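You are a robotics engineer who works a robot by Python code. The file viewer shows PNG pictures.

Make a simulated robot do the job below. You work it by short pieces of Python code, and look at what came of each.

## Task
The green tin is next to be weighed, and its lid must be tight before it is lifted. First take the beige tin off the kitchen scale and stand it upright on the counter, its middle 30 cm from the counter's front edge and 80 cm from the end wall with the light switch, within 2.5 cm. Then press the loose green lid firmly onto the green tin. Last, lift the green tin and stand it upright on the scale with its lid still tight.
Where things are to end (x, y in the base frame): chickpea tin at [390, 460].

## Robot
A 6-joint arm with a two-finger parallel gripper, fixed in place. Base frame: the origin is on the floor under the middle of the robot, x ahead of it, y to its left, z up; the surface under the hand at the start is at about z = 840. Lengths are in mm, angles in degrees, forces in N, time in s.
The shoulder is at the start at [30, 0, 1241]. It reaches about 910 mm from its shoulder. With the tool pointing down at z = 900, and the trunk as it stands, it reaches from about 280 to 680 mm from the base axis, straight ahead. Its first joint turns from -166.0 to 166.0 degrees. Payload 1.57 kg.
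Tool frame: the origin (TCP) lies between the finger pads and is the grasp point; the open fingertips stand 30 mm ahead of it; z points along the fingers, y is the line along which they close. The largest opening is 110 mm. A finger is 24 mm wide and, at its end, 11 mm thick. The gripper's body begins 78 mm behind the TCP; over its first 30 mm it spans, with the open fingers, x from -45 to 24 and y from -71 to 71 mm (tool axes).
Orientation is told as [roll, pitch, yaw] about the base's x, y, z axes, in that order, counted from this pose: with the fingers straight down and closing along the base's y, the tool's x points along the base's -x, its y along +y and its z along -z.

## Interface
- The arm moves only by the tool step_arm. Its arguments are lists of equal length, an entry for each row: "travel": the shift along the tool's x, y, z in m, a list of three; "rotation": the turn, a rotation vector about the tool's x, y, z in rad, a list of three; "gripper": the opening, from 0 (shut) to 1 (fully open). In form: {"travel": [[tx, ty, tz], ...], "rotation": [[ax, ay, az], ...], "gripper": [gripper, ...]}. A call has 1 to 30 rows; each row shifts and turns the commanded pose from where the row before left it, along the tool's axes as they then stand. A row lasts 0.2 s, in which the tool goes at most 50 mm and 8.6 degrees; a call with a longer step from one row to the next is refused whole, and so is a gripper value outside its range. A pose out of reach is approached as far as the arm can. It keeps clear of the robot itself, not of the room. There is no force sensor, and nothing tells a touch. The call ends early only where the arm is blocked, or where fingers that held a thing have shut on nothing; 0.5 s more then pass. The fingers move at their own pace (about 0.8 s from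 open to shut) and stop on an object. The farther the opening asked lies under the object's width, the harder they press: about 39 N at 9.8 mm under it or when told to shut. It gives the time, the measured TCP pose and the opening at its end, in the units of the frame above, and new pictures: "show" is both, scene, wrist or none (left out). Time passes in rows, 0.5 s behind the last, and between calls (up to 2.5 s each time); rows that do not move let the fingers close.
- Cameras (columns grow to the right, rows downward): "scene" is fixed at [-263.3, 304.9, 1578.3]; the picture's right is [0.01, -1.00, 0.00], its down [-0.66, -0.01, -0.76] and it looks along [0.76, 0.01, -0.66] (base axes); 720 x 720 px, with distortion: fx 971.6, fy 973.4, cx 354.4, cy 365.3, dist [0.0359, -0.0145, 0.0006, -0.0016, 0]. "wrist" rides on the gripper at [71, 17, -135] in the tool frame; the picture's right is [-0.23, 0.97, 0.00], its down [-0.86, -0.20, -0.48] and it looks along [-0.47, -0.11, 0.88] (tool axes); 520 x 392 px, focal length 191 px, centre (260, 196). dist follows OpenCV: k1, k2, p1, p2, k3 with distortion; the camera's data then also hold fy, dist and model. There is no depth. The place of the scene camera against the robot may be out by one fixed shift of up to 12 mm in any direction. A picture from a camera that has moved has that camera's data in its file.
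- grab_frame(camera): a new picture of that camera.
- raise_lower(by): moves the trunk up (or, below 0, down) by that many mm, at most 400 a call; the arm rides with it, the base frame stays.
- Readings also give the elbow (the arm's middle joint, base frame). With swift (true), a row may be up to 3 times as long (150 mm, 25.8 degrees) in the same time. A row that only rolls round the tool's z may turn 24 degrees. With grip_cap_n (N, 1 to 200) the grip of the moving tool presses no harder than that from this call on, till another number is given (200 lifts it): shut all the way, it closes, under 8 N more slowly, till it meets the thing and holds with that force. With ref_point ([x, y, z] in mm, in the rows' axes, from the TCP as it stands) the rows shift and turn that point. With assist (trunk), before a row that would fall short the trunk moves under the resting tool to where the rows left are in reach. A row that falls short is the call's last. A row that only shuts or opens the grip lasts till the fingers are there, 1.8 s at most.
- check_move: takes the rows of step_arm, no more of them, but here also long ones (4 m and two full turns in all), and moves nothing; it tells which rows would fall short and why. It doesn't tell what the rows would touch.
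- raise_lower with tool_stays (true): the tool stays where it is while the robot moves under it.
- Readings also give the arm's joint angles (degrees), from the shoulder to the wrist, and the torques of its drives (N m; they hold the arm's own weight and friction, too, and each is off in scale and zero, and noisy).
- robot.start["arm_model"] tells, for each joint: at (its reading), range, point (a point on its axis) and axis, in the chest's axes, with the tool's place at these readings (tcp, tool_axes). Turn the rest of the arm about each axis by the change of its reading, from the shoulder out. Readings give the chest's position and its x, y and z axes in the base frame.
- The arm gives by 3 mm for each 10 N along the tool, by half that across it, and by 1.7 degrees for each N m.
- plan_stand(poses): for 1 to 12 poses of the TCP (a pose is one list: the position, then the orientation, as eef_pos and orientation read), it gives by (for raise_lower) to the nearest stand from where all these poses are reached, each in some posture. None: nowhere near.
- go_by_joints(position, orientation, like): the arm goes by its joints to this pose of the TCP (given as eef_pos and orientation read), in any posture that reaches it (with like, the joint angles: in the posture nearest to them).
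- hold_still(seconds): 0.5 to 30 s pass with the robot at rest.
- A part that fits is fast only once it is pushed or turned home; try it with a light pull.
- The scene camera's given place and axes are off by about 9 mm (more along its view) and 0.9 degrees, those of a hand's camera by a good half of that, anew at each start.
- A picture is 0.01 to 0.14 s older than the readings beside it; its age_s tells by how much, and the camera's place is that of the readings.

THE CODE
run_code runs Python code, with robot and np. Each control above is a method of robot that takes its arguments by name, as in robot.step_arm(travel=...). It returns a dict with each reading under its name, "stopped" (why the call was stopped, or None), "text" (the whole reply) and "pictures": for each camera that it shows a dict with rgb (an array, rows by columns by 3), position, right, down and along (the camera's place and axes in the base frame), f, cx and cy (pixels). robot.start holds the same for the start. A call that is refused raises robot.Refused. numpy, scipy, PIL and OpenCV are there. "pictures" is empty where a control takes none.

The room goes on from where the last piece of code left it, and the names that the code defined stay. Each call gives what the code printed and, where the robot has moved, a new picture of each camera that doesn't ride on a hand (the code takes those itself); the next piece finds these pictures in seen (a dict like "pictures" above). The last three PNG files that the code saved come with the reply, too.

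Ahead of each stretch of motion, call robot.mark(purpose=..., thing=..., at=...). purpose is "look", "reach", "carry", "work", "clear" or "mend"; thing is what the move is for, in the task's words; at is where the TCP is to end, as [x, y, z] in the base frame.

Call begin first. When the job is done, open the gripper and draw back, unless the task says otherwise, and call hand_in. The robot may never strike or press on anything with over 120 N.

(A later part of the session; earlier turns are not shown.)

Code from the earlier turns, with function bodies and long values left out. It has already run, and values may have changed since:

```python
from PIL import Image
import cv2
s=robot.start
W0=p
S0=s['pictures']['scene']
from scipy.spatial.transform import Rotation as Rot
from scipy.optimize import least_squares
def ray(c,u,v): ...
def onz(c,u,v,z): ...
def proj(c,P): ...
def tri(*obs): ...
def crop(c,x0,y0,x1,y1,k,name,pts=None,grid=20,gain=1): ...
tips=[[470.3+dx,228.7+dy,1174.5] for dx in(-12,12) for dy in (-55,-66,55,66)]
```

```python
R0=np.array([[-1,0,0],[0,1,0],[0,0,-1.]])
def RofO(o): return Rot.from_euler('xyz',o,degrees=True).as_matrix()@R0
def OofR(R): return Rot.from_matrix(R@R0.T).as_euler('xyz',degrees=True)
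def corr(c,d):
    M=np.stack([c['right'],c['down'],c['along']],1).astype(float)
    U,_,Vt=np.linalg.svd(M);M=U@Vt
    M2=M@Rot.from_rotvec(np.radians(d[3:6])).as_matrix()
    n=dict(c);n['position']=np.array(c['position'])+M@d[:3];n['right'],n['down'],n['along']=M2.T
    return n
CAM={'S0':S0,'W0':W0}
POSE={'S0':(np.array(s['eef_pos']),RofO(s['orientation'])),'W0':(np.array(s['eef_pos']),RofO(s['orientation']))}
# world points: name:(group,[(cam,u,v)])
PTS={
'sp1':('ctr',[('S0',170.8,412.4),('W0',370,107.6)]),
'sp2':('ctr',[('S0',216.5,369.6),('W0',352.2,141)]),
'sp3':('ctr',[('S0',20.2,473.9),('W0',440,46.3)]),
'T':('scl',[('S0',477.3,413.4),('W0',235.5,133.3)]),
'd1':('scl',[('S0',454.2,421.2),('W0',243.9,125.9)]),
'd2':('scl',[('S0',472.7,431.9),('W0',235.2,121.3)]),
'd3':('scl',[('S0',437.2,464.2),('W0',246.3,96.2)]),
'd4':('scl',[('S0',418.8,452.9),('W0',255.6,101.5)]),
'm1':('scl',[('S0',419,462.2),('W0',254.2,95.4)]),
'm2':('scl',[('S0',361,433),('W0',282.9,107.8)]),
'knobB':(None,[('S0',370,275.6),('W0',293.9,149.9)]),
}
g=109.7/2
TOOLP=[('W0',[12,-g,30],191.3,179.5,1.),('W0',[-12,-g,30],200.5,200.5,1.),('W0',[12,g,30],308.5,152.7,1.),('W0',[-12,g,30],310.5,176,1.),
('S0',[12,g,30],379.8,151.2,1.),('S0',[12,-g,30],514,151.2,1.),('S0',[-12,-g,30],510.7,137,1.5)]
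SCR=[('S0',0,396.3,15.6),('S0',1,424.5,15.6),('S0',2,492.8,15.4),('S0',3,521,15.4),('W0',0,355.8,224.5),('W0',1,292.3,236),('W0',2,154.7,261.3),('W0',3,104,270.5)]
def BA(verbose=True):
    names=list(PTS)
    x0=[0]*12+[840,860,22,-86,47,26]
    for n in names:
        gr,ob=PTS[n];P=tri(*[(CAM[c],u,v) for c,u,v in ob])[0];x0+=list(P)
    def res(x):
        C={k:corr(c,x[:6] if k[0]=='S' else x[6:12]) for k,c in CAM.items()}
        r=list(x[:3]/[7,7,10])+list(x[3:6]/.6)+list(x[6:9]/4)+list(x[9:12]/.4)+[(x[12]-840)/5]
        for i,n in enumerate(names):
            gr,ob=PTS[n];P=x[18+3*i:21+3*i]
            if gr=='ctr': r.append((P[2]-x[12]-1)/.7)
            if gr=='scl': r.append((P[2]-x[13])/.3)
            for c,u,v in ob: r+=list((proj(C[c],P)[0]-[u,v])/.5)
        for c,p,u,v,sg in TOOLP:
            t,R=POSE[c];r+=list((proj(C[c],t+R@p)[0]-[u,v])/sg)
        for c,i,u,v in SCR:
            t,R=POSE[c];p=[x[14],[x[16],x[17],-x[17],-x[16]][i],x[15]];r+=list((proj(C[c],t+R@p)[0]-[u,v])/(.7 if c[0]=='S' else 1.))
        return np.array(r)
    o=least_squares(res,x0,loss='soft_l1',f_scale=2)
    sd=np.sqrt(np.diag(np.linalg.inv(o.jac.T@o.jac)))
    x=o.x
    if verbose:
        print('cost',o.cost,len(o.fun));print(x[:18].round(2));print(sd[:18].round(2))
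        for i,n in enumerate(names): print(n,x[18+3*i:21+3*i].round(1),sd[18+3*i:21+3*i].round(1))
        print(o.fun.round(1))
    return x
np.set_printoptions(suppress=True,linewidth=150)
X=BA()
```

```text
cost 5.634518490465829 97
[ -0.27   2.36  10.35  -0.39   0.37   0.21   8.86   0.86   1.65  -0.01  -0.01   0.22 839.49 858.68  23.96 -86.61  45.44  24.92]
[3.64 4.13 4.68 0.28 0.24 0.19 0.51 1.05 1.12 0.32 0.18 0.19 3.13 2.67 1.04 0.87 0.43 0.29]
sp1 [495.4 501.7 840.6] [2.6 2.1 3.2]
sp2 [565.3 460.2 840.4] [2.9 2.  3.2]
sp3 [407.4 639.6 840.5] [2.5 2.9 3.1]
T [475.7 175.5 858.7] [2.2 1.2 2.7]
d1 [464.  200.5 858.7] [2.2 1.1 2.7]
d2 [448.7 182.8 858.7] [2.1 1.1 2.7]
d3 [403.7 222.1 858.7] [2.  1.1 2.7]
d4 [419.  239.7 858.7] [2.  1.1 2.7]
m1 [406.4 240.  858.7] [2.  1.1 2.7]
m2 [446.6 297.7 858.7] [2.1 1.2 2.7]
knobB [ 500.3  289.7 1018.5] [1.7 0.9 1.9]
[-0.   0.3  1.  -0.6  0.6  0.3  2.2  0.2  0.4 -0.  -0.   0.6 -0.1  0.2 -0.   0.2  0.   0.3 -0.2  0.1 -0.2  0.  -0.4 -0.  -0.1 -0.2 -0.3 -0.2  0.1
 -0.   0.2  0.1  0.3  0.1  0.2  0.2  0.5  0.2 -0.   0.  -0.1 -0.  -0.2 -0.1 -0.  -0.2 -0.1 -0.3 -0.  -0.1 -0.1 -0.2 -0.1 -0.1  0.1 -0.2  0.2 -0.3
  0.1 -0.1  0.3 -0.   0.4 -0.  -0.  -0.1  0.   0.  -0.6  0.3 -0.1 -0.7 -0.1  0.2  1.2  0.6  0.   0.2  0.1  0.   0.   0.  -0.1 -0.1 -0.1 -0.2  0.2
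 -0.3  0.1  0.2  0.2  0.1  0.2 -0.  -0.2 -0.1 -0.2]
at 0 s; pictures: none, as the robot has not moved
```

```python
from scipy.ndimage import map_coordinates, gaussian_filter
def SC(c): return corr(c,X[:6])
def WC(c): return corr(c,X[6:12])
def circ(cx,cy,z,r,n=120):
    a=np.linspace(0,2*np.pi,n,endpoint=False);return np.stack([cx+r*np.cos(a),cy+r*np.sin(a),np.full(n,z)],1)
def fitc(obs,z=None,r=None,x0=None):
    def res(x):
        zz=x[2] if z is None else z;rr=x[3] if r is None else r
        out=[]
        for c,pts in obs:
            Q=proj(c,circ(x[0],x[1],zz,rr,360)).astype(np.float32)
            Q=proj(c,circ(x[0],x[1],zz,rr,360))
            for p in pts:
                i=np.argmin(((Q-p)**2).sum(1));t=Q[(i+1)%360]-Q[i-1];t/=np.linalg.norm(t);d=np.array(p)-Q[i]
                out.append(t[0]*d[1]-t[1]*d[0])
        return np.array(out+[1e-4*(x[2]-x0[2]),1e-4*(x[3]-x0[3])])
    o=least_squares(res,x0,loss='soft_l1',diff_step=1e-5);x=o.x.copy()
    if z is not None:x[2]=z
    if r is not None:x[3]=r
    return x.round(1),np.sqrt(np.mean(o.fun**2)).round(2)
def cp(x0,y0,k,pts): return [(x0+(u+.5)/k-.5,y0+(v+.5)/k-.5) for u,v in pts]
Sc,Wc=SC(S0),WC(W0)
rimS=cp(0,400,4,[(1030,94),(1268,265),(995,469),(761,300),(850,145),(1200,148),(1180,415),(830,425)])
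rimW=cp(200,0,5,[(523,5),(560,75),(660,127),(770,88),(838,5)])
print('green rim',fitc([(Sc,rimS),(Wc,rimW)],x0=[300,380,970,50]))
botS=cp(0,400,4,[(1040,863),(900,825),(1200,805),(1270,715),(835,750)])
botW=cp(200,0,5,[(555,229),(480,190),(610,215),(447,130)])
print('green bot',fitc([(Sc,botS),(Wc,botW)],x0=[300,380,840,50]),fitc([(Sc,botS),(Wc,botW)],z=841,x0=[300,380,840,50]))
bB=cp(240,240,4,[(525,763),(400,738),(640,738),(335,680),(700,675)])
print('beige bot',fitc([(Sc,bB)],z=860,x0=[500,290,860,50]))
lB=cp(240,240,4,[(530,412),(400,387),(660,385),(320,328),(735,315)])
for z in (975,980,985): print('beige skirt',fitc([(Sc,lB)],z=z,x0=[500,290,860,50]))
lT=cp(240,240,4,[(520,85),(400,108),(650,112),(297,230),(745,230),(330,162),(715,165)])
lTW=cp(200,0,5,[(460,879),(311,740),(615,715),(360,843),(580,622)])
print('beige top',fitc([(Sc,lT),(Wc,lTW)],x0=[500,290,990,50]))
# body width
for v,(a,b) in [(350,(317.4,421.3)),(390,(319.5,418.3))]:
    o,d1=ray(Sc,a,v);_,d2=ray(Sc,b,v)
    for d in (d1,d2):
        n=np.array([-d[1],d[0]]);n/=np.linalg.norm(n);print(v,(np.array([500.3,289.7])-o[:2])@n)
gl=cp(0,400,4,[(480,820),(300,868),(190,985),(155,1100),(640,895),(175,1205)])
for z in (852,857,862): print('lid',fitc([(Sc,gl)],z=z,x0=[200,500,860,50]))
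for z in (870,875,880,885): print(onz(Sc,102.5,645.5,z))
print('edge',[onz(Sc,u,v,840).round(0) for u,v in [(378,717),(717,393)]],'wall',[onz(Sc,u,v,840).round(0) for u,v in [(0,371),(510,104)]],'brown',onz(Sc,230,713,850))
```

```text
green rim (array([292. , 388.5, 974.1,  52.3]), np.float64(0.46))
green bot (array([293.3, 388.9, 840.3,  52.2]), np.float64(0.19)) (array([293.1, 388.8, 841. ,  52.4]), np.float64(0.21))
beige bot (array([500.6, 289.3, 860. ,  52. ]), np.float64(0.29))
beige skirt (array([507. , 288.7, 975. ,  54.8]), np.float64(0.12))
beige skirt (array([500.6, 288.9, 980. ,  54.4]), np.float64(0.12))
beige skirt (array([494.2, 289. , 985. ,  53.9]), np.float64(0.12))
beige top (array([501.4, 289.6, 995.6,  54.4]), np.float64(0.64))
350 -52.67693032258999
350 53.3944330699559
390 -51.765599863091715
390 52.825569805429865
lid (array([189.5, 510.6, 852. ,  53.8]), np.float64(0.87))
lid (array([186.3, 509.2, 857. ,  53.5]), np.float64(0.87))
lid (array([183.2, 507.8, 862. ,  53.1]), np.float64(0.87))
[192.32341314 510.14066293 870.        ]
[189.11254861 508.67635337 875.        ]
[185.90168409 507.2120438  880.        ]
[182.69081956 505.74773424 885.        ]
edge [array([146., 285., 840.]), array([528., -94., 840.])] wall [array([563., 702., 840.]), array([1219.,   50.,  840.])] brown [144.01191303 402.9740291  850.        ]
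at 0 s; pictures: none, as the robot has not moved
```

```python
poses=[[500,290,1040,0,0,0],[500,290,1075,0,0,0],[392,462,1020,0,0,0],[392,462,1090,0,0,0],[187,508,899,0,0,0],[187,508,1070,0,0,0],[292,388,1005,0,0,0],[292,388,1070,0,0,0]]
print(robot.plan_stand(poses=poses)['text'])
cur=np.array(s['eef_pos']);tr=[]
for p in [poses[i] for i in (1,0,1,3,2,3,5,4,5,7,6,7,1,0)]:
    tr.append(list(R0.T@(np.array(p[:3])-cur)/1000));cur=np.array(p[:3],float)
print(robot.check_move(travel=tr,rotation=[[0,0,0]]*len(tr),gripper=[.5]*len(tr))['text'])
```

```text
by: 0.0
every row is in reach
at 0 s; pictures: scene
```

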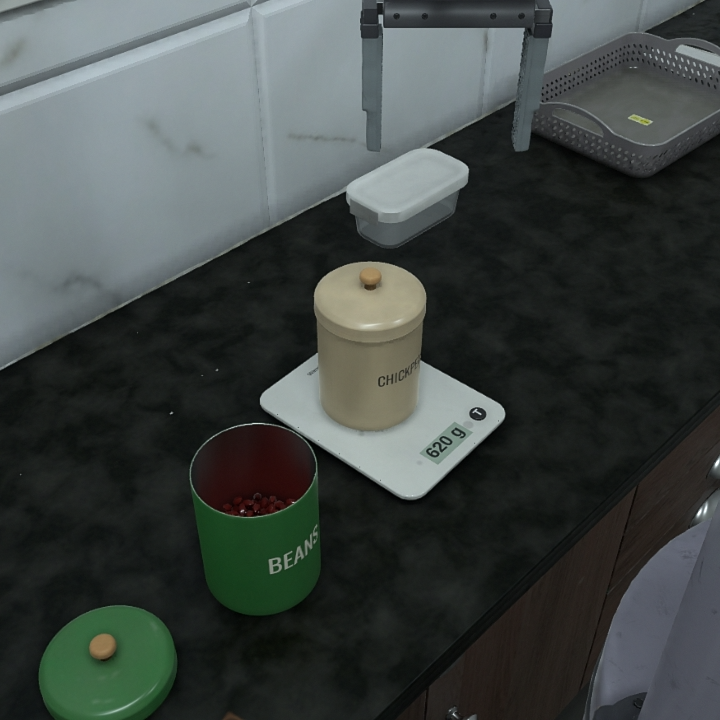

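```python
from scipy.interpolate import make_interp_spline, BSpline
CMD=np.array([470.3,228.5,1204.6]);GR=1.0
LOG=[]
def path(wps,n,ease=True):
    P=np.array([CMD]+[np.array(w,float) for w in wps])
    k=min(2,len(P)-1)
    t=np.r_[[0]*k,np.linspace(0,1,len(P)-k+1),[1]*k]
    Q=BSpline(t,P,k)(np.linspace(0,1,600))
    L=np.r_[0,np.cumsum(np.linalg.norm(np.diff(Q,axis=0),axis=1))]
    u=np.arange(1,n+1)/n
    if ease:u=(1-np.cos(np.pi*u))/2
    return np.stack([np.interp(u*L[-1],L,Q[:,i]) for i in range(3)],1)
def go(wps,n,grip=None,gn=None,ease=True,show='both',**kw):
    global CMD,GR
    Q=path(wps,n,ease);D=np.diff(np.vstack([CMD,Q]),axis=0)
    g1=GR if grip is None else grip;gn=gn or n
    gs=[float(GR+(g1-GR)*min(1,(i+1)/gn)) for i in range(n)]
    r=robot.step_arm(travel=[[float(v) for v in R0.T@d/1000] for d in D],rotation=[[0,0,0]]*n,gripper=gs,show=show,**kw)
    CMD=Q[-1].copy();GR=g1;LOG.append((CMD.copy(),r))
    print(len(LOG)-1,'cmd',CMD.round(1),'pos',r['eef_pos'],r['orientation'],'gap',r['finger_gap'],'stop',r['stopped'],'\n  tq',r['joint torques'],'q',r['joint angles'],'t',r['time'])
    return r
robot.mark(purpose='reach',thing='beige tin',at=[500,290,1040])
r=go([[500.3,289.5,1150],[500.3,289.5,1072]],8,grip=.45)
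S1,W1=r['pictures']['scene'],r['pictures']['wrist']
def tipsof(r):
    g=r['finger_gap']/2;R=RofO(r['orientation'])
    return [np.array(r['eef_pos'])+R@[a,b,30] for a in(12,-12) for b in(g,-g)]
pp=tipsof(r)+[[500.3,289.7,1018.5]]
crop(SC(S1),300,170,440,310,8,'a.png',proj(SC(S1),pp),grid=10)
crop(WC(W1),180,80,320,220,8,'b.png',proj(WC(W1),pp),grid=10)
crop(W1,0,0,520,392,2,'c.png',grid=50,gain=1.4)
```

```text
0 cmd [ 500.3  289.5 1072. ] pos [499.8, 289.4, 1071.6] [0.1, 0.2, 0.0] gap 48.9 stop None 
  tq [0.85, -19.7, 0.21, -6.12, 0.0, -0.12, 0.22] q [-31.5, 44.8, 0.0, 78.5, -18.0, 66.6, 13.2] t 2.0
at 2 s; pictures: scene, a.png, b.png, c.png
```

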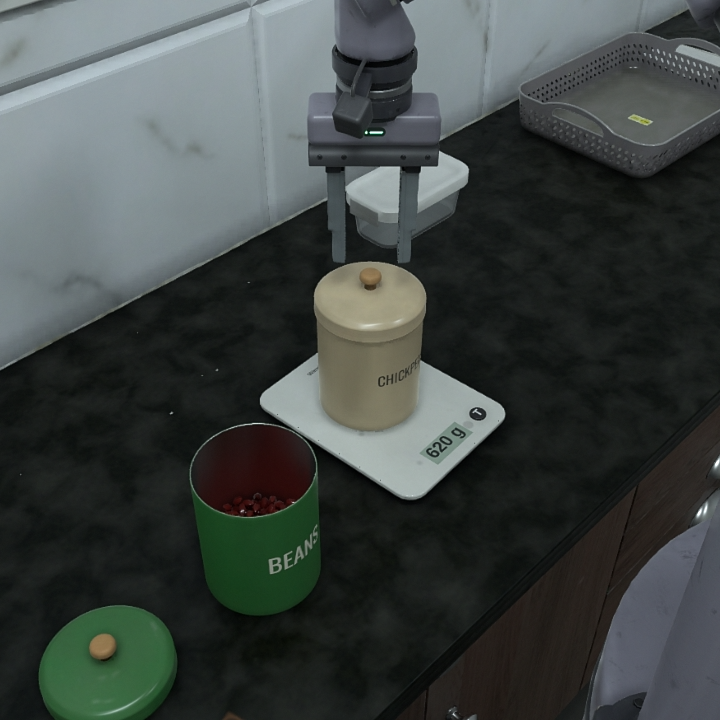

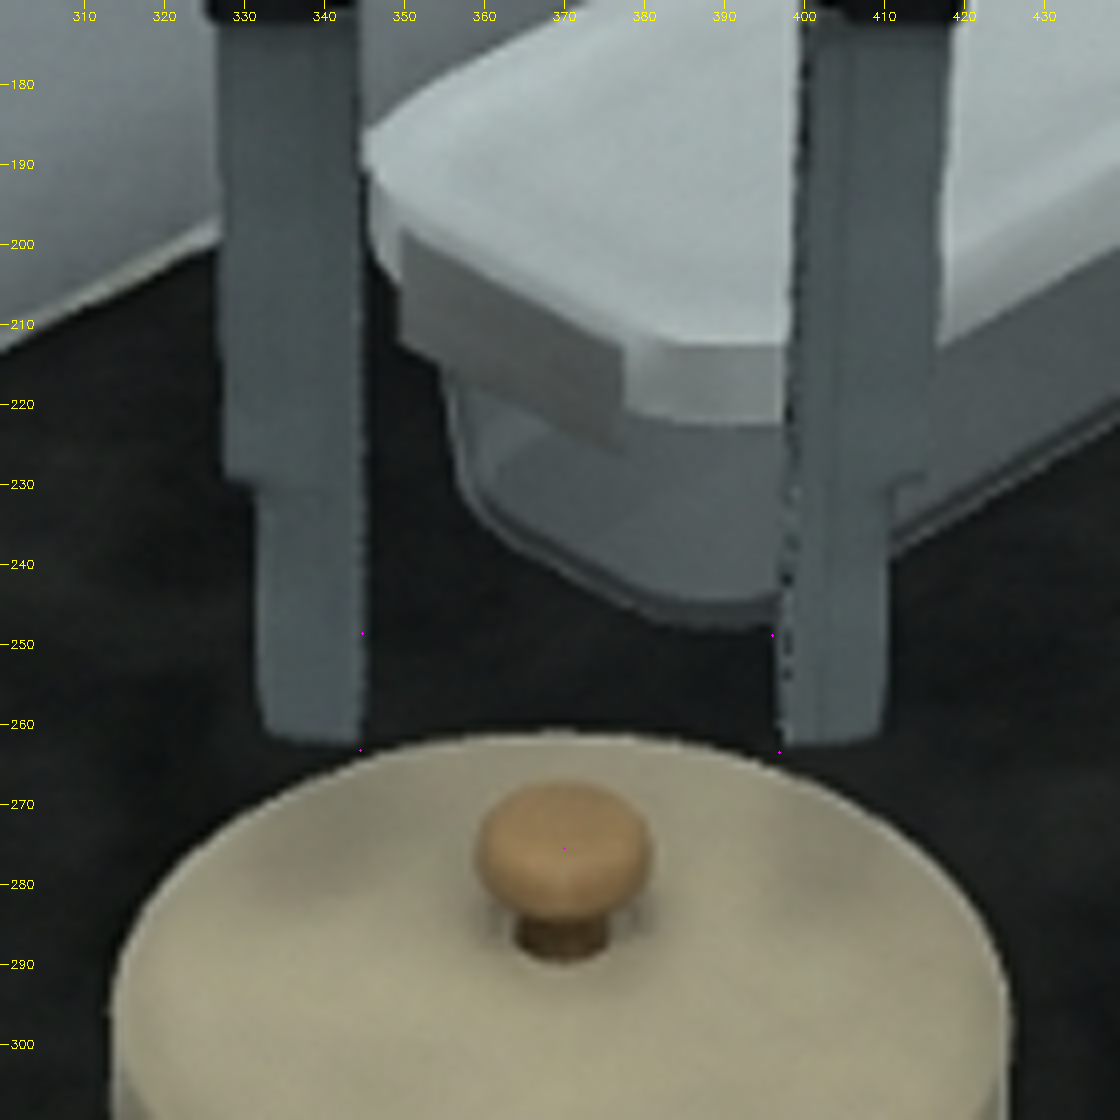

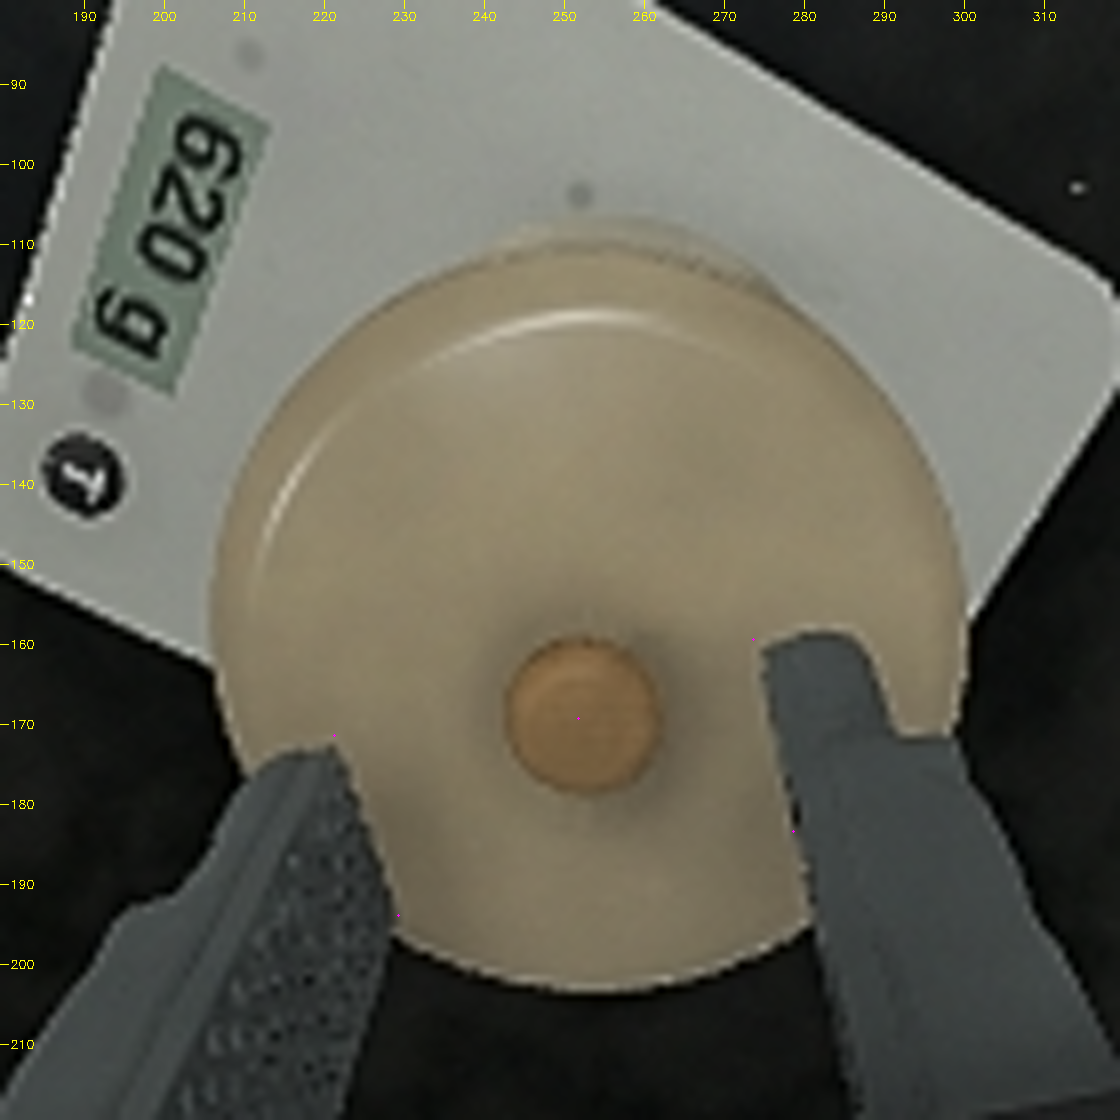

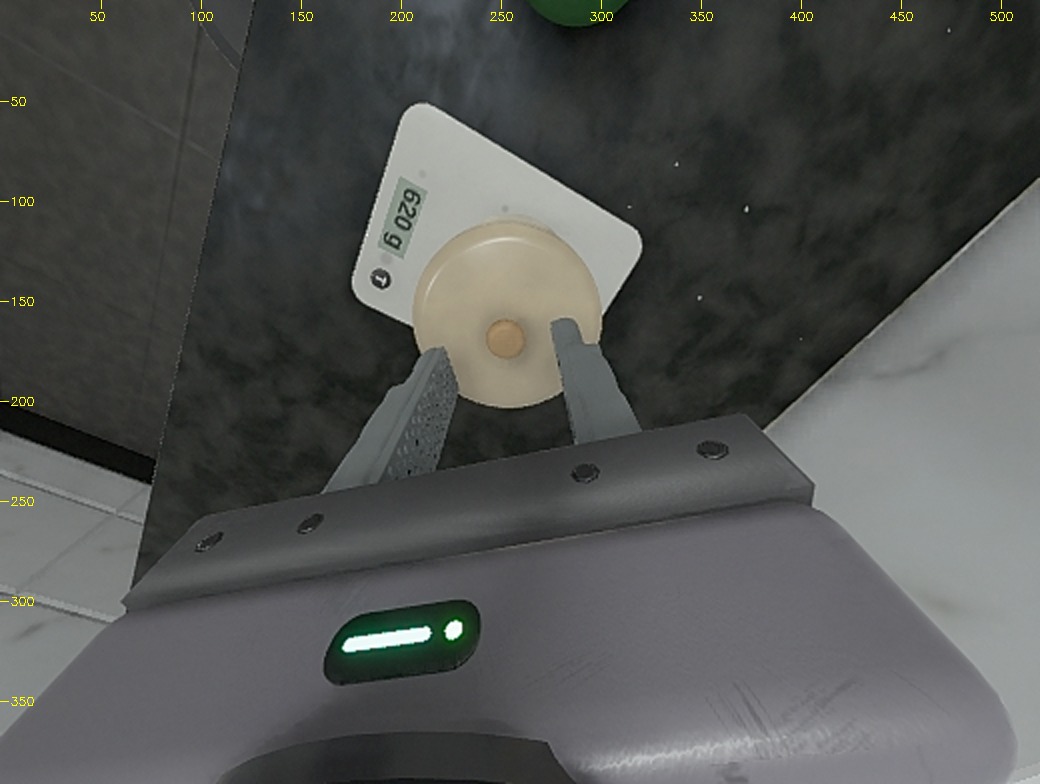

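```python
print(tri((SC(S1),370,275.6),(WC(W1),252.3,169),(WC(W0),293.9,149.9)))
for rr,W in ((s,W0),(r,W1)):
    R=RofO(rr['orientation']);print(R.T@(W['position']-np.array(rr['eef_pos'])),R.T@W['along'],R.T@W['right'])
r=go([[500.5,290,1039]],4,grip=.33,show='none')
r=go([[500.5,290,1039]],1,grip=0)
S2,W2=r['pictures']['scene'],r['pictures']['wrist']
crop(S2,240,200,520,500,4,'a.png')
crop(W2,180,80,320,220,8,'b.png',grid=10)
```

```text
(array([ 500.25609382,  289.93083695, 1018.42636426]), [np.float64(0.22385947757994543), np.float64(0.3534378854014404), np.float64(0.1351989696307732)])
[  70.72764304   15.53797065 -136.72732711] [-0.46598726 -0.10535378  0.87848521] [-0.22409953  0.97449078 -0.00190081]
[  69.67186355   16.23569553 -135.02949167] [-0.4667672  -0.10933202  0.87768654] [-0.22819512  0.97360165 -0.00009731]
1 cmd [ 500.5  290.  1039. ] pos [500.4, 289.9, 1039.5] [0.1, 0.3, 0.0] gap 36.8 stop None 
  tq [0.86, -20.28, 0.17, -5.78, -0.03, -0.17, 0.21] q [-31.5, 47.8, 0.0, 79.3, -16.5, 62.1, 14.6] t 3.2
2 cmd [ 500.5  290.  1039. ] pos [500.0, 289.9, 1039.4] [0.1, -0.3, 0.0] gap 19.0 stop None 
  tq [0.99, -20.4, 0.16, -6.22, -0.05, -0.08, 0.14] q [-31.7, 47.5, 0.0, 80.0, -16.5, 61.1, 15.2] t 4.0
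at 4 s; pictures: scene, a.png, b.png
```

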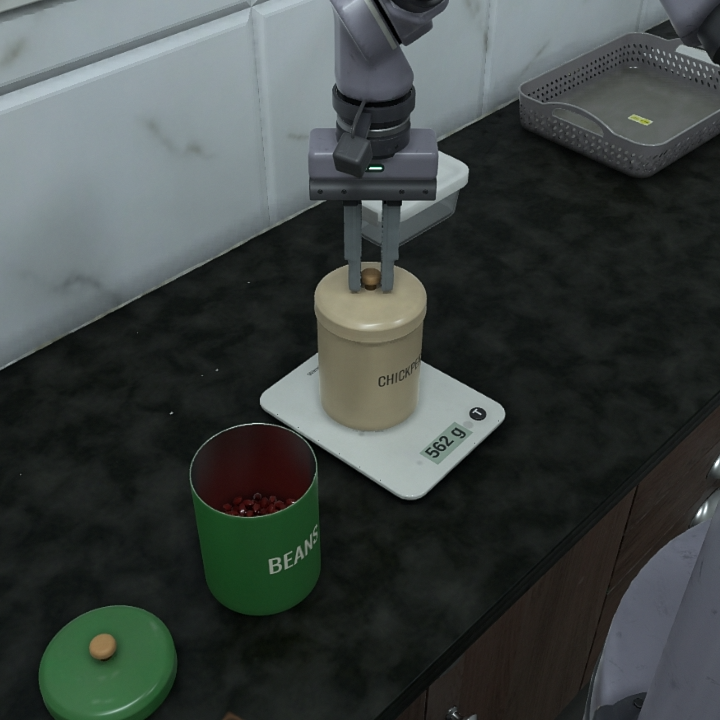

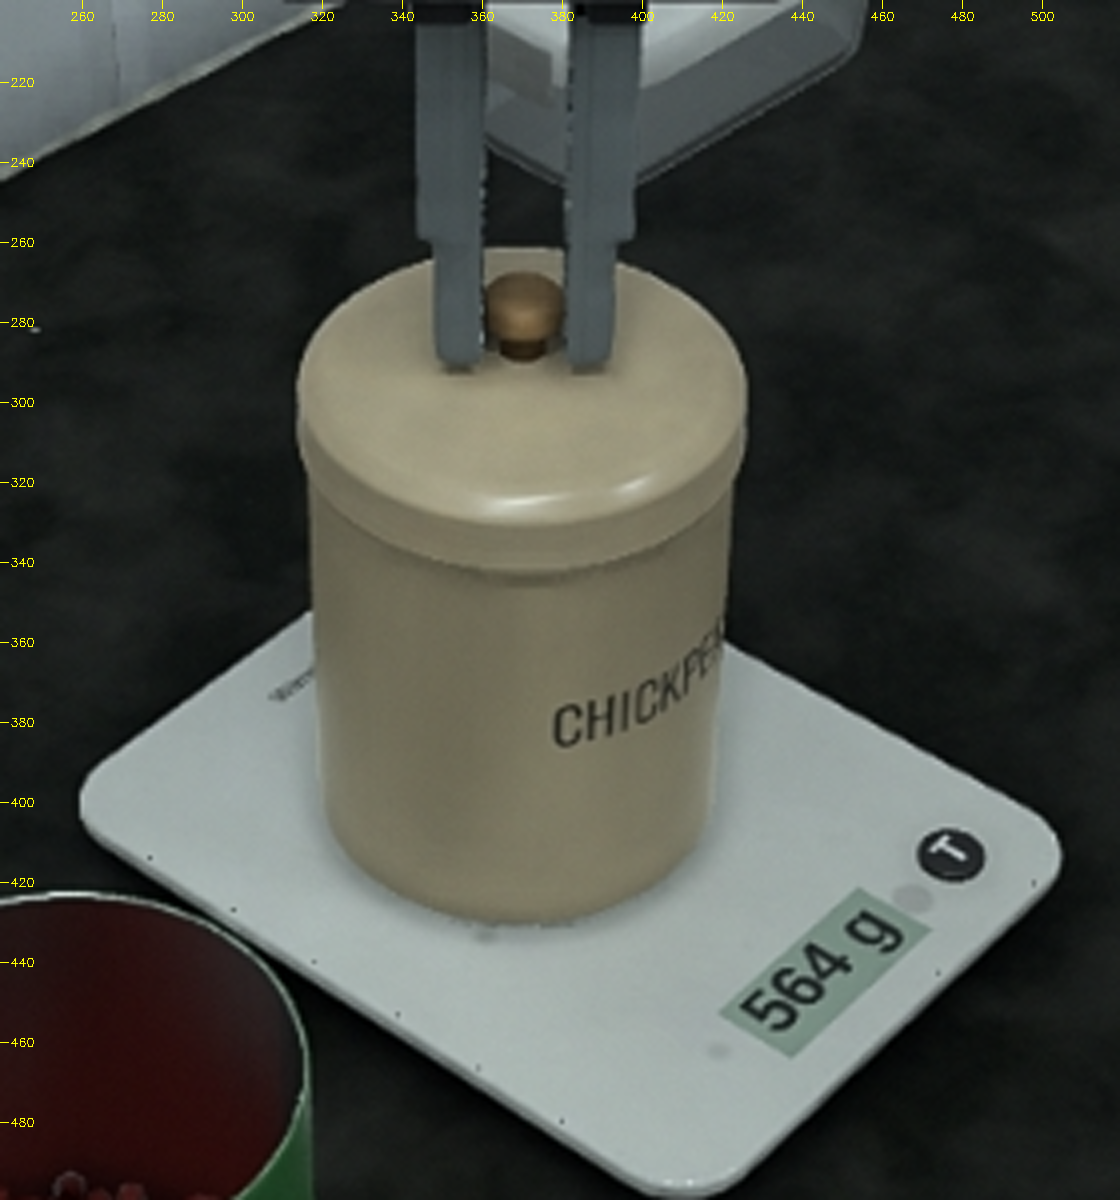

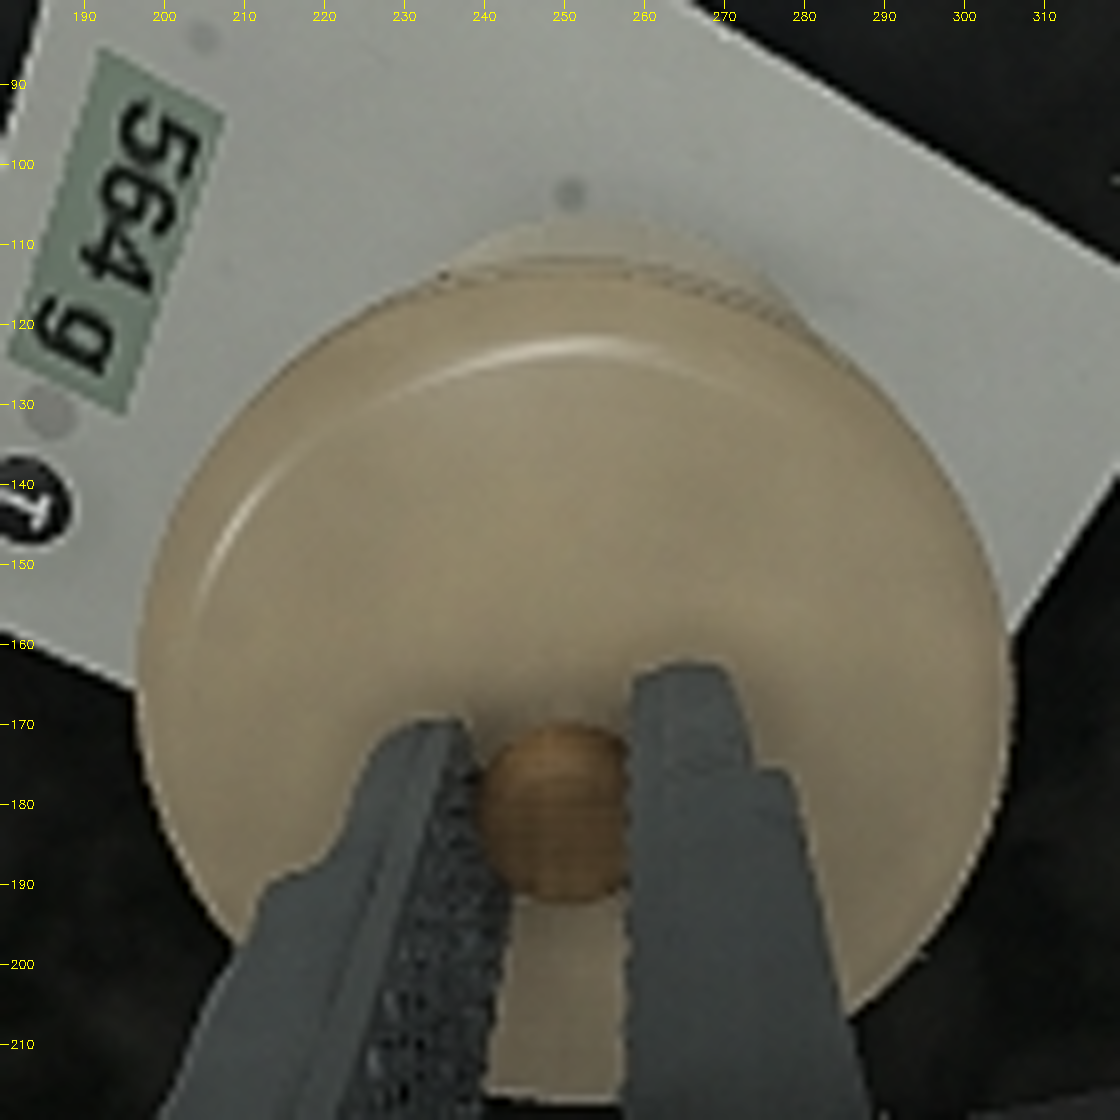

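```python
robot.mark(purpose='carry',thing='beige tin',at=[394,463,1020])
r=go([[500.5,290,1057]],5)
S3,W3=r['pictures']['scene'],r['pictures']['wrist']
crop(S3,240,200,520,500,4,'a.png')
crop(W3,180,80,320,220,8,'b.png',grid=10)
```

```text
3 cmd [ 500.5  290.  1057. ] pos [500.9, 289.9, 1057.0] [0.1, -0.3, 0.0] gap 18.8 stop None 
  tq [0.93, -19.81, 0.38, -6.57, -0.11, -0.05, 0.16] q [-31.7, 45.9, 0.0, 79.4, -17.3, 63.8, 14.4] t 5.5
at 6 s; pictures: scene, a.png, b.png
```

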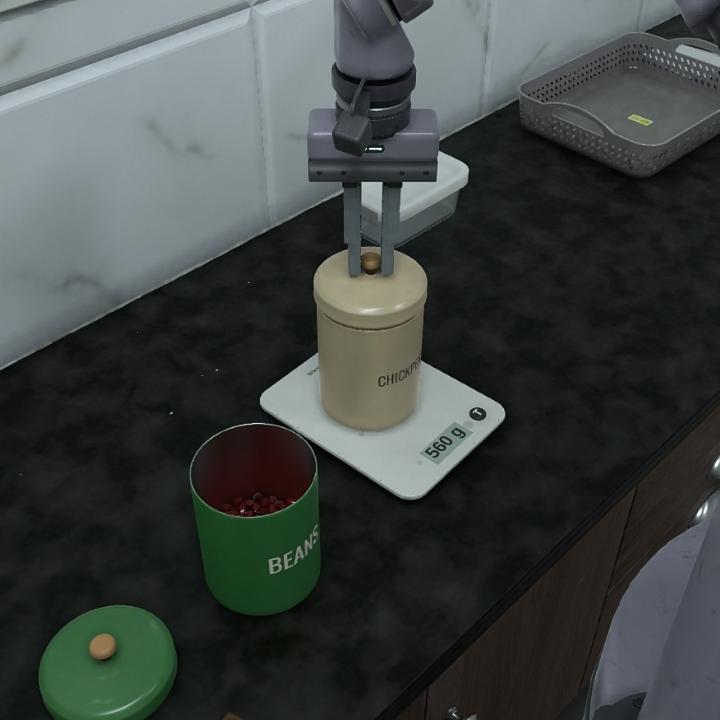

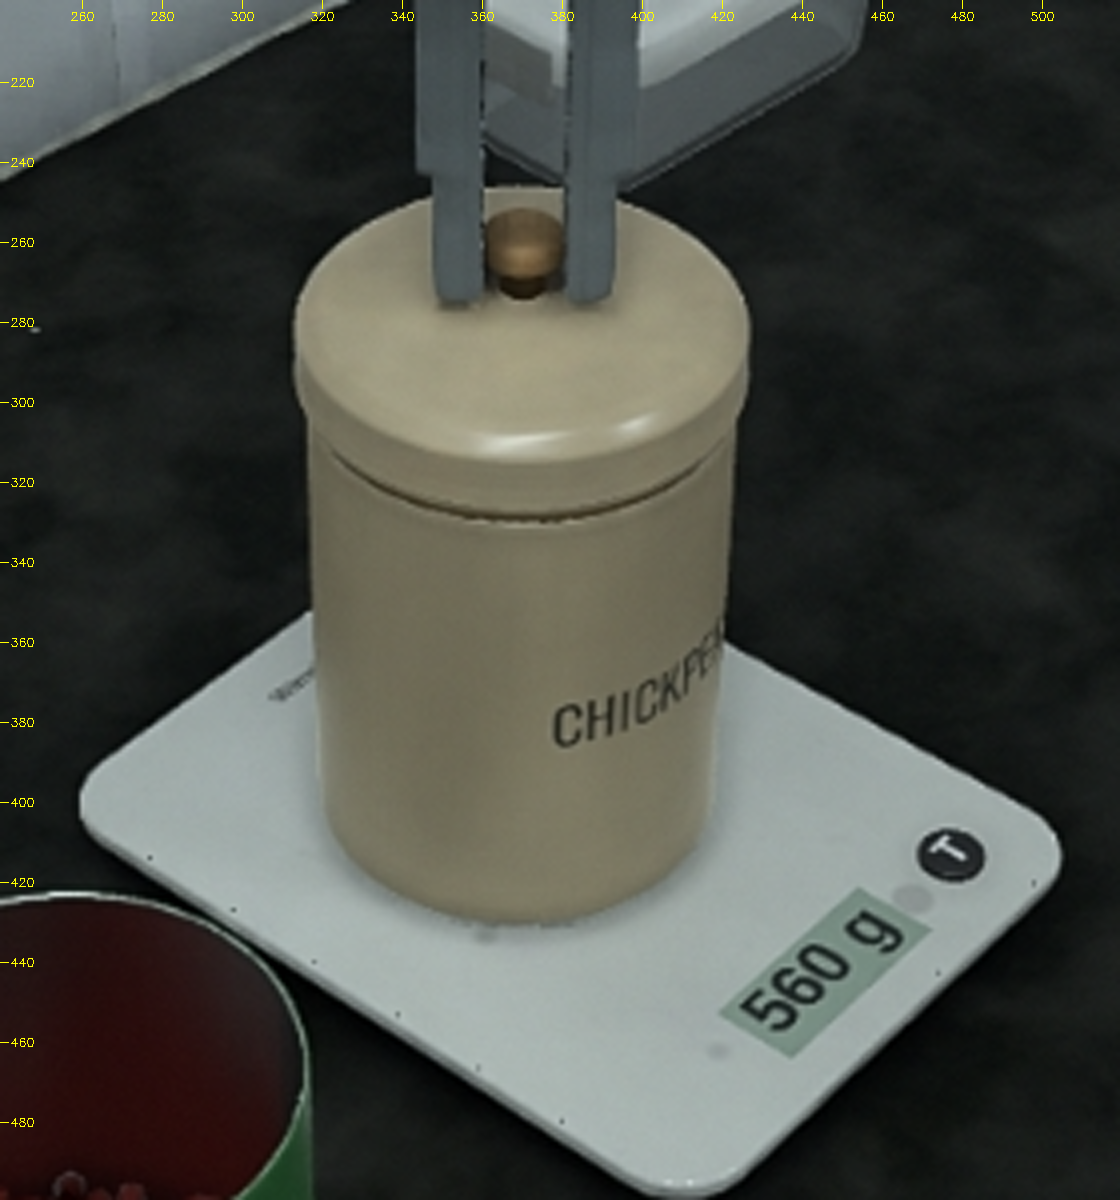

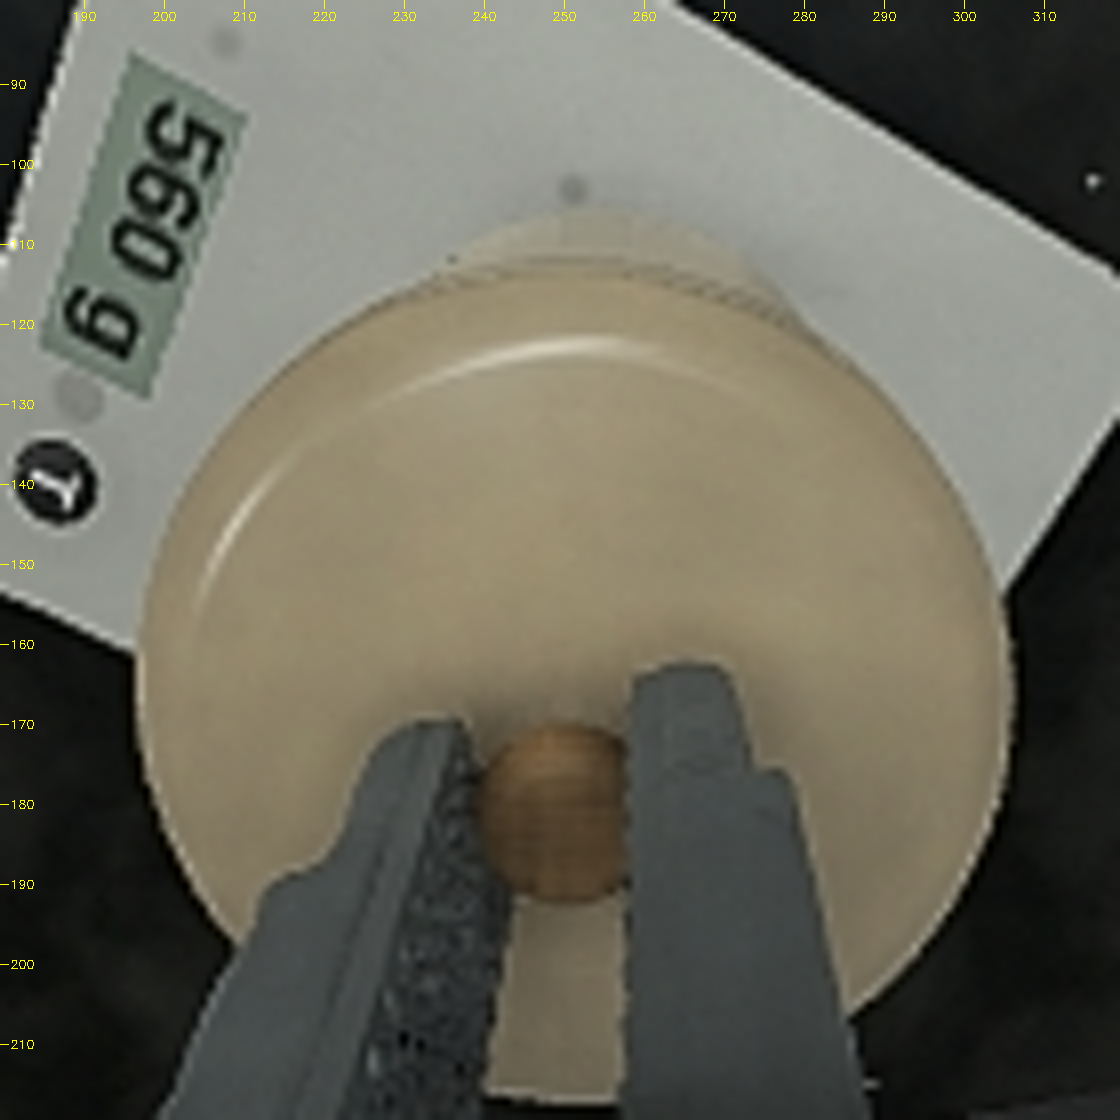

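```python
robot.mark(purpose='mend',thing='beige tin lid',at=[500,290,1036])
r=go([[500.3,290,1049]],3)
S4,W4=r['pictures']['scene'],r['pictures']['wrist']
crop(S4,240,200,520,500,4,'a.png')
```

```text
4 cmd [ 500.3  290.  1049. ] pos [500.6, 290.2, 1049.1] [0.1, -0.3, 0.0] gap 18.8 stop None 
  tq [1.02, -20.52, 0.19, -6.26, -0.02, -0.19, 0.18] q [-31.7, 46.6, 0.0, 79.6, -17.0, 62.7, 14.7] t 6.4
at 6 s; pictures: scene, a.png
```

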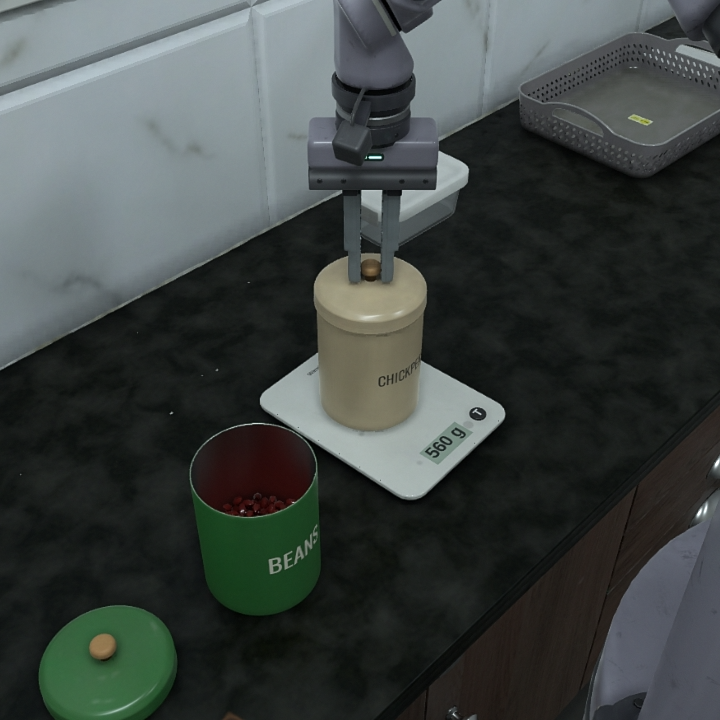

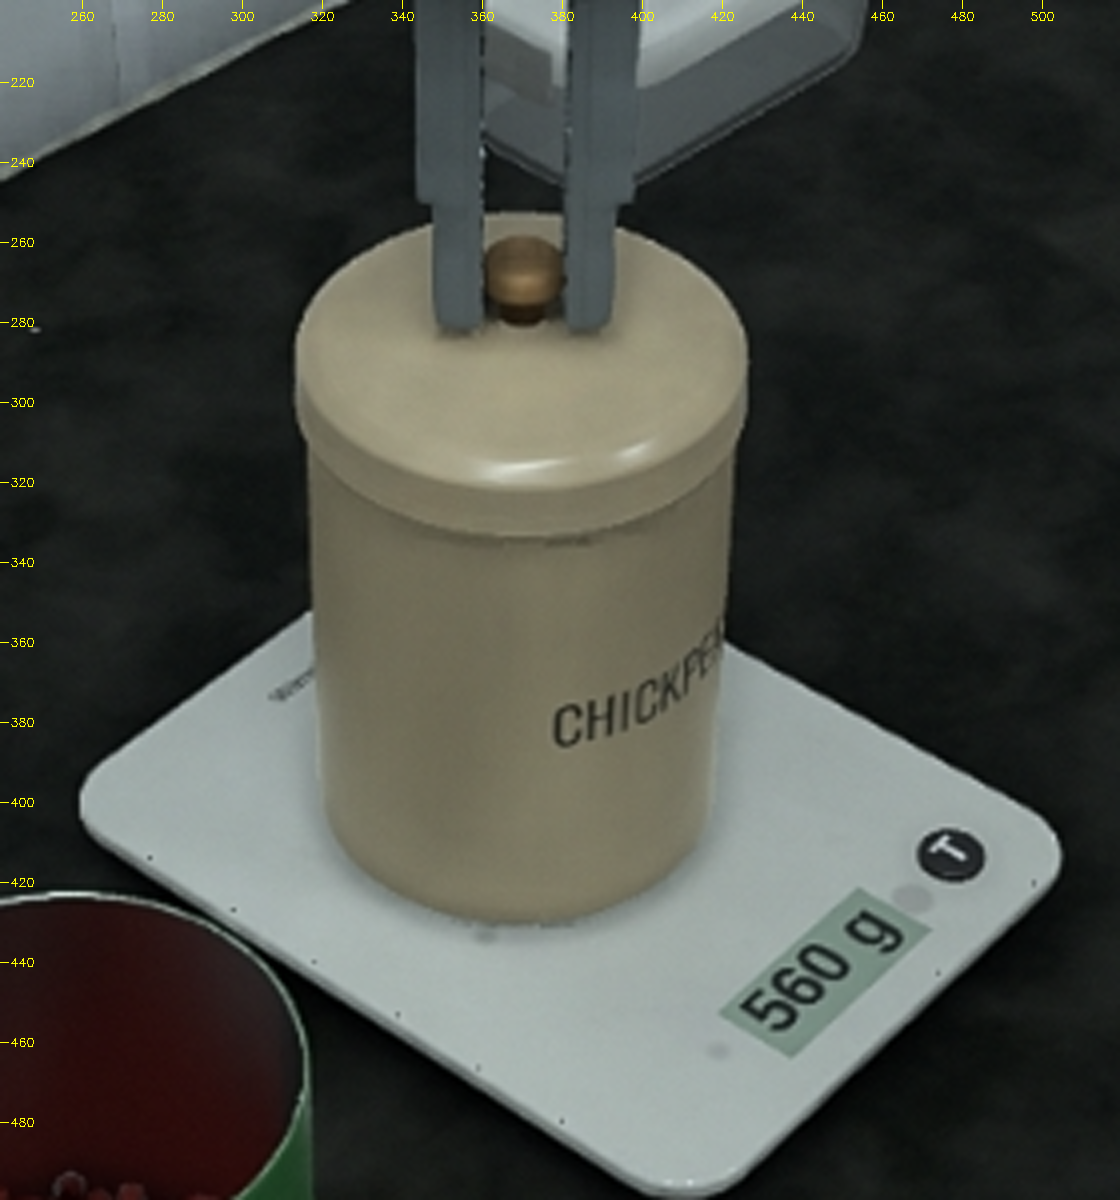

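```python
r=go([[500.4,290,1031.5]],5)
S5,W5=r['pictures']['scene'],r['pictures']['wrist']
crop(S5,240,200,520,500,4,'a.png')
crop(W5,180,80,320,220,8,'b.png',grid=10)
```

```text
5 cmd [ 500.4  290.  1031.5] pos [500.2, 290.2, 1039.3] [0.1, -0.4, 0.1] gap 18.8 stop None 
  tq [1.74, -10.49, 0.2, -2.02, 0.07, -0.26, 0.13] q [-31.7, 47.7, 0.0, 79.7, -16.6, 61.1, 15.3] t 7.6
at 8 s; pictures: scene, a.png, b.png
```

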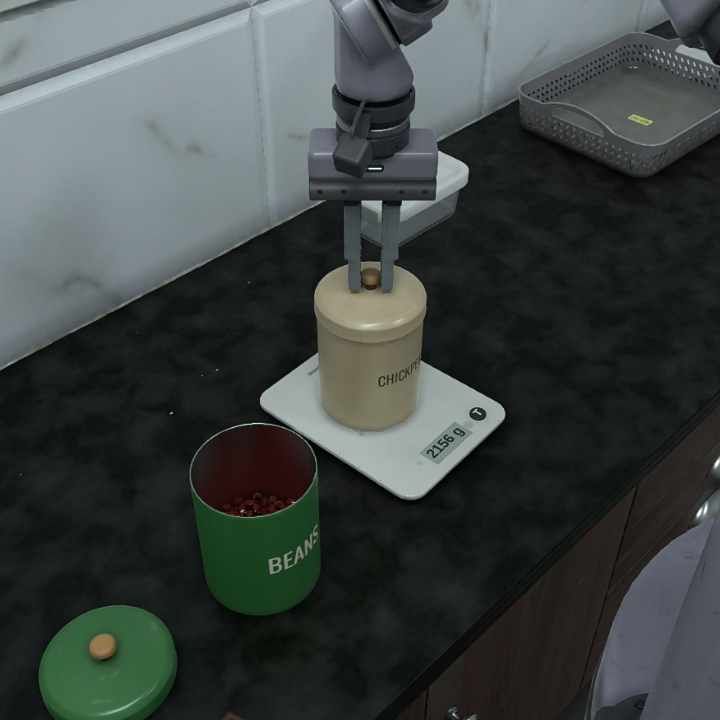

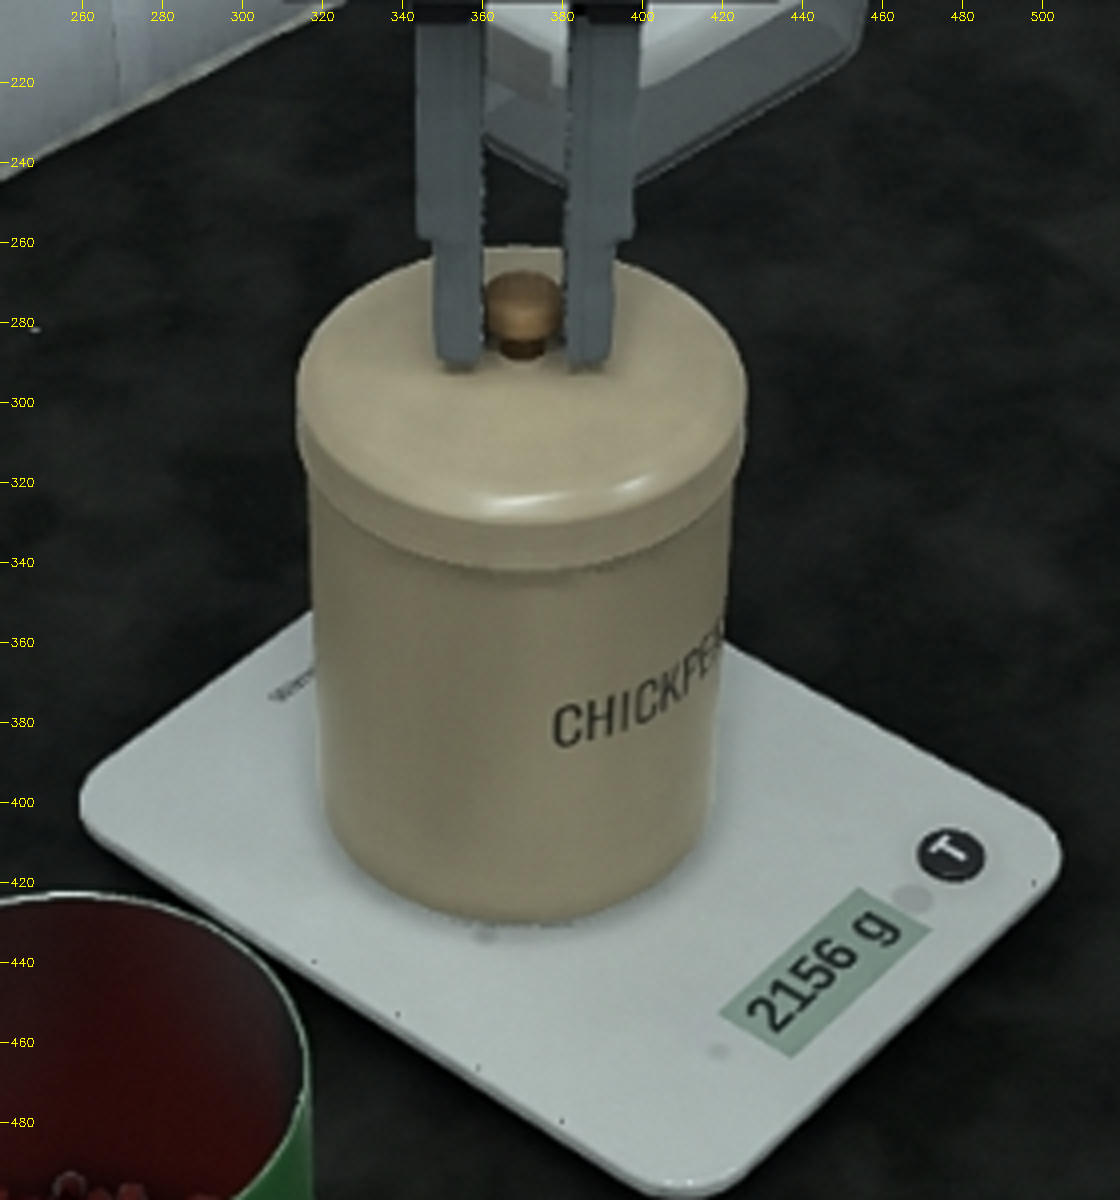

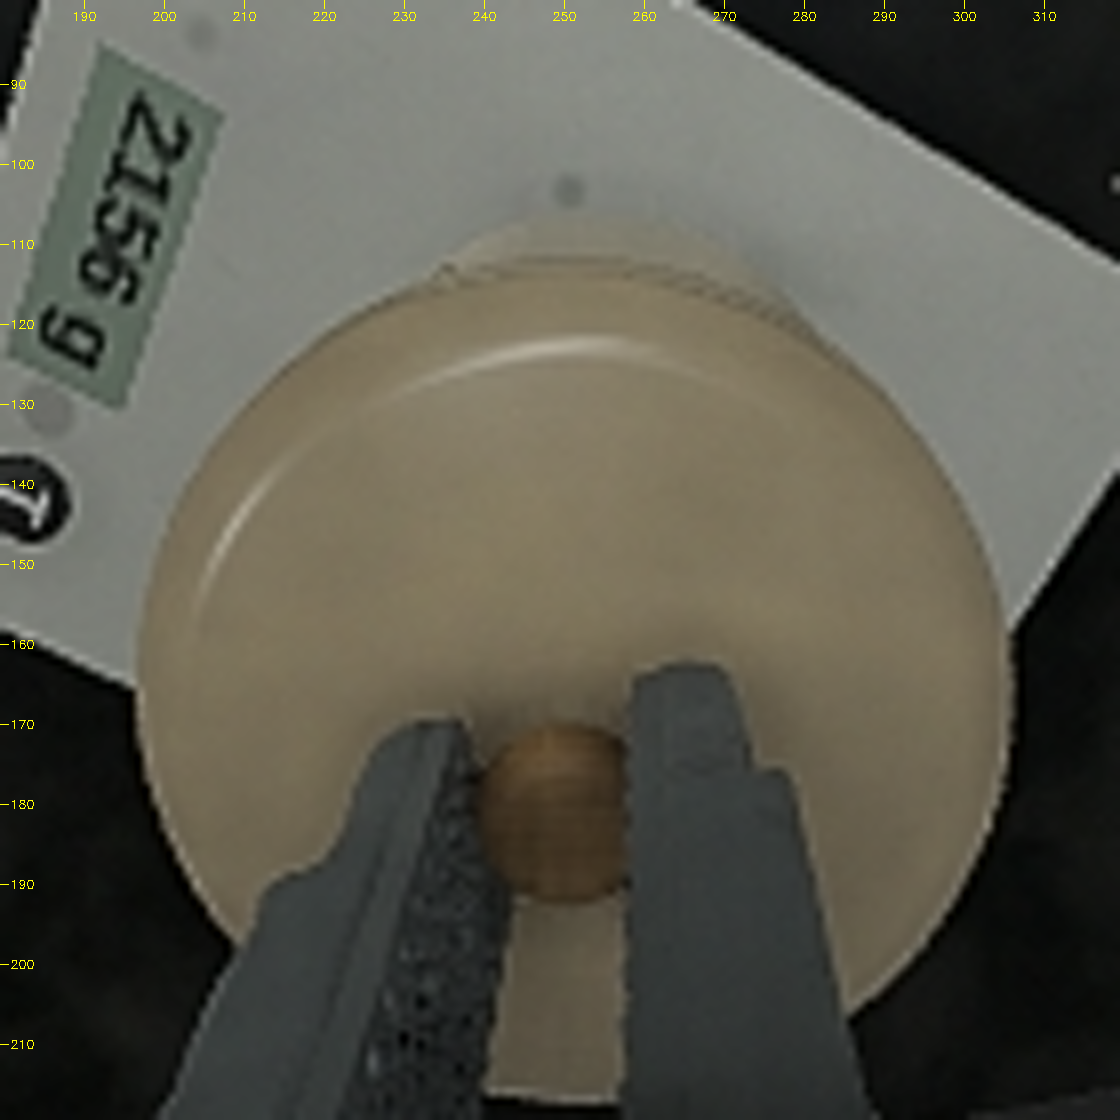

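```python
r=go([[500.4,290,1041]],3)
S6,W6=r['pictures']['scene'],r['pictures']['wrist']
crop(S6,240,200,520,500,4,'a.png')
```

```text
6 cmd [ 500.4  290.  1041. ] pos [499.8, 290.4, 1041.5] [0.1, -0.1, 0.1] gap 18.8 stop None 
  tq [1.18, -19.32, 0.24, -6.4, -0.04, 0.0, 0.12] q [-31.7, 47.3, 0.0, 79.9, -16.6, 61.4, 15.1] t 8.5
at 9 s; pictures: scene, a.png
```

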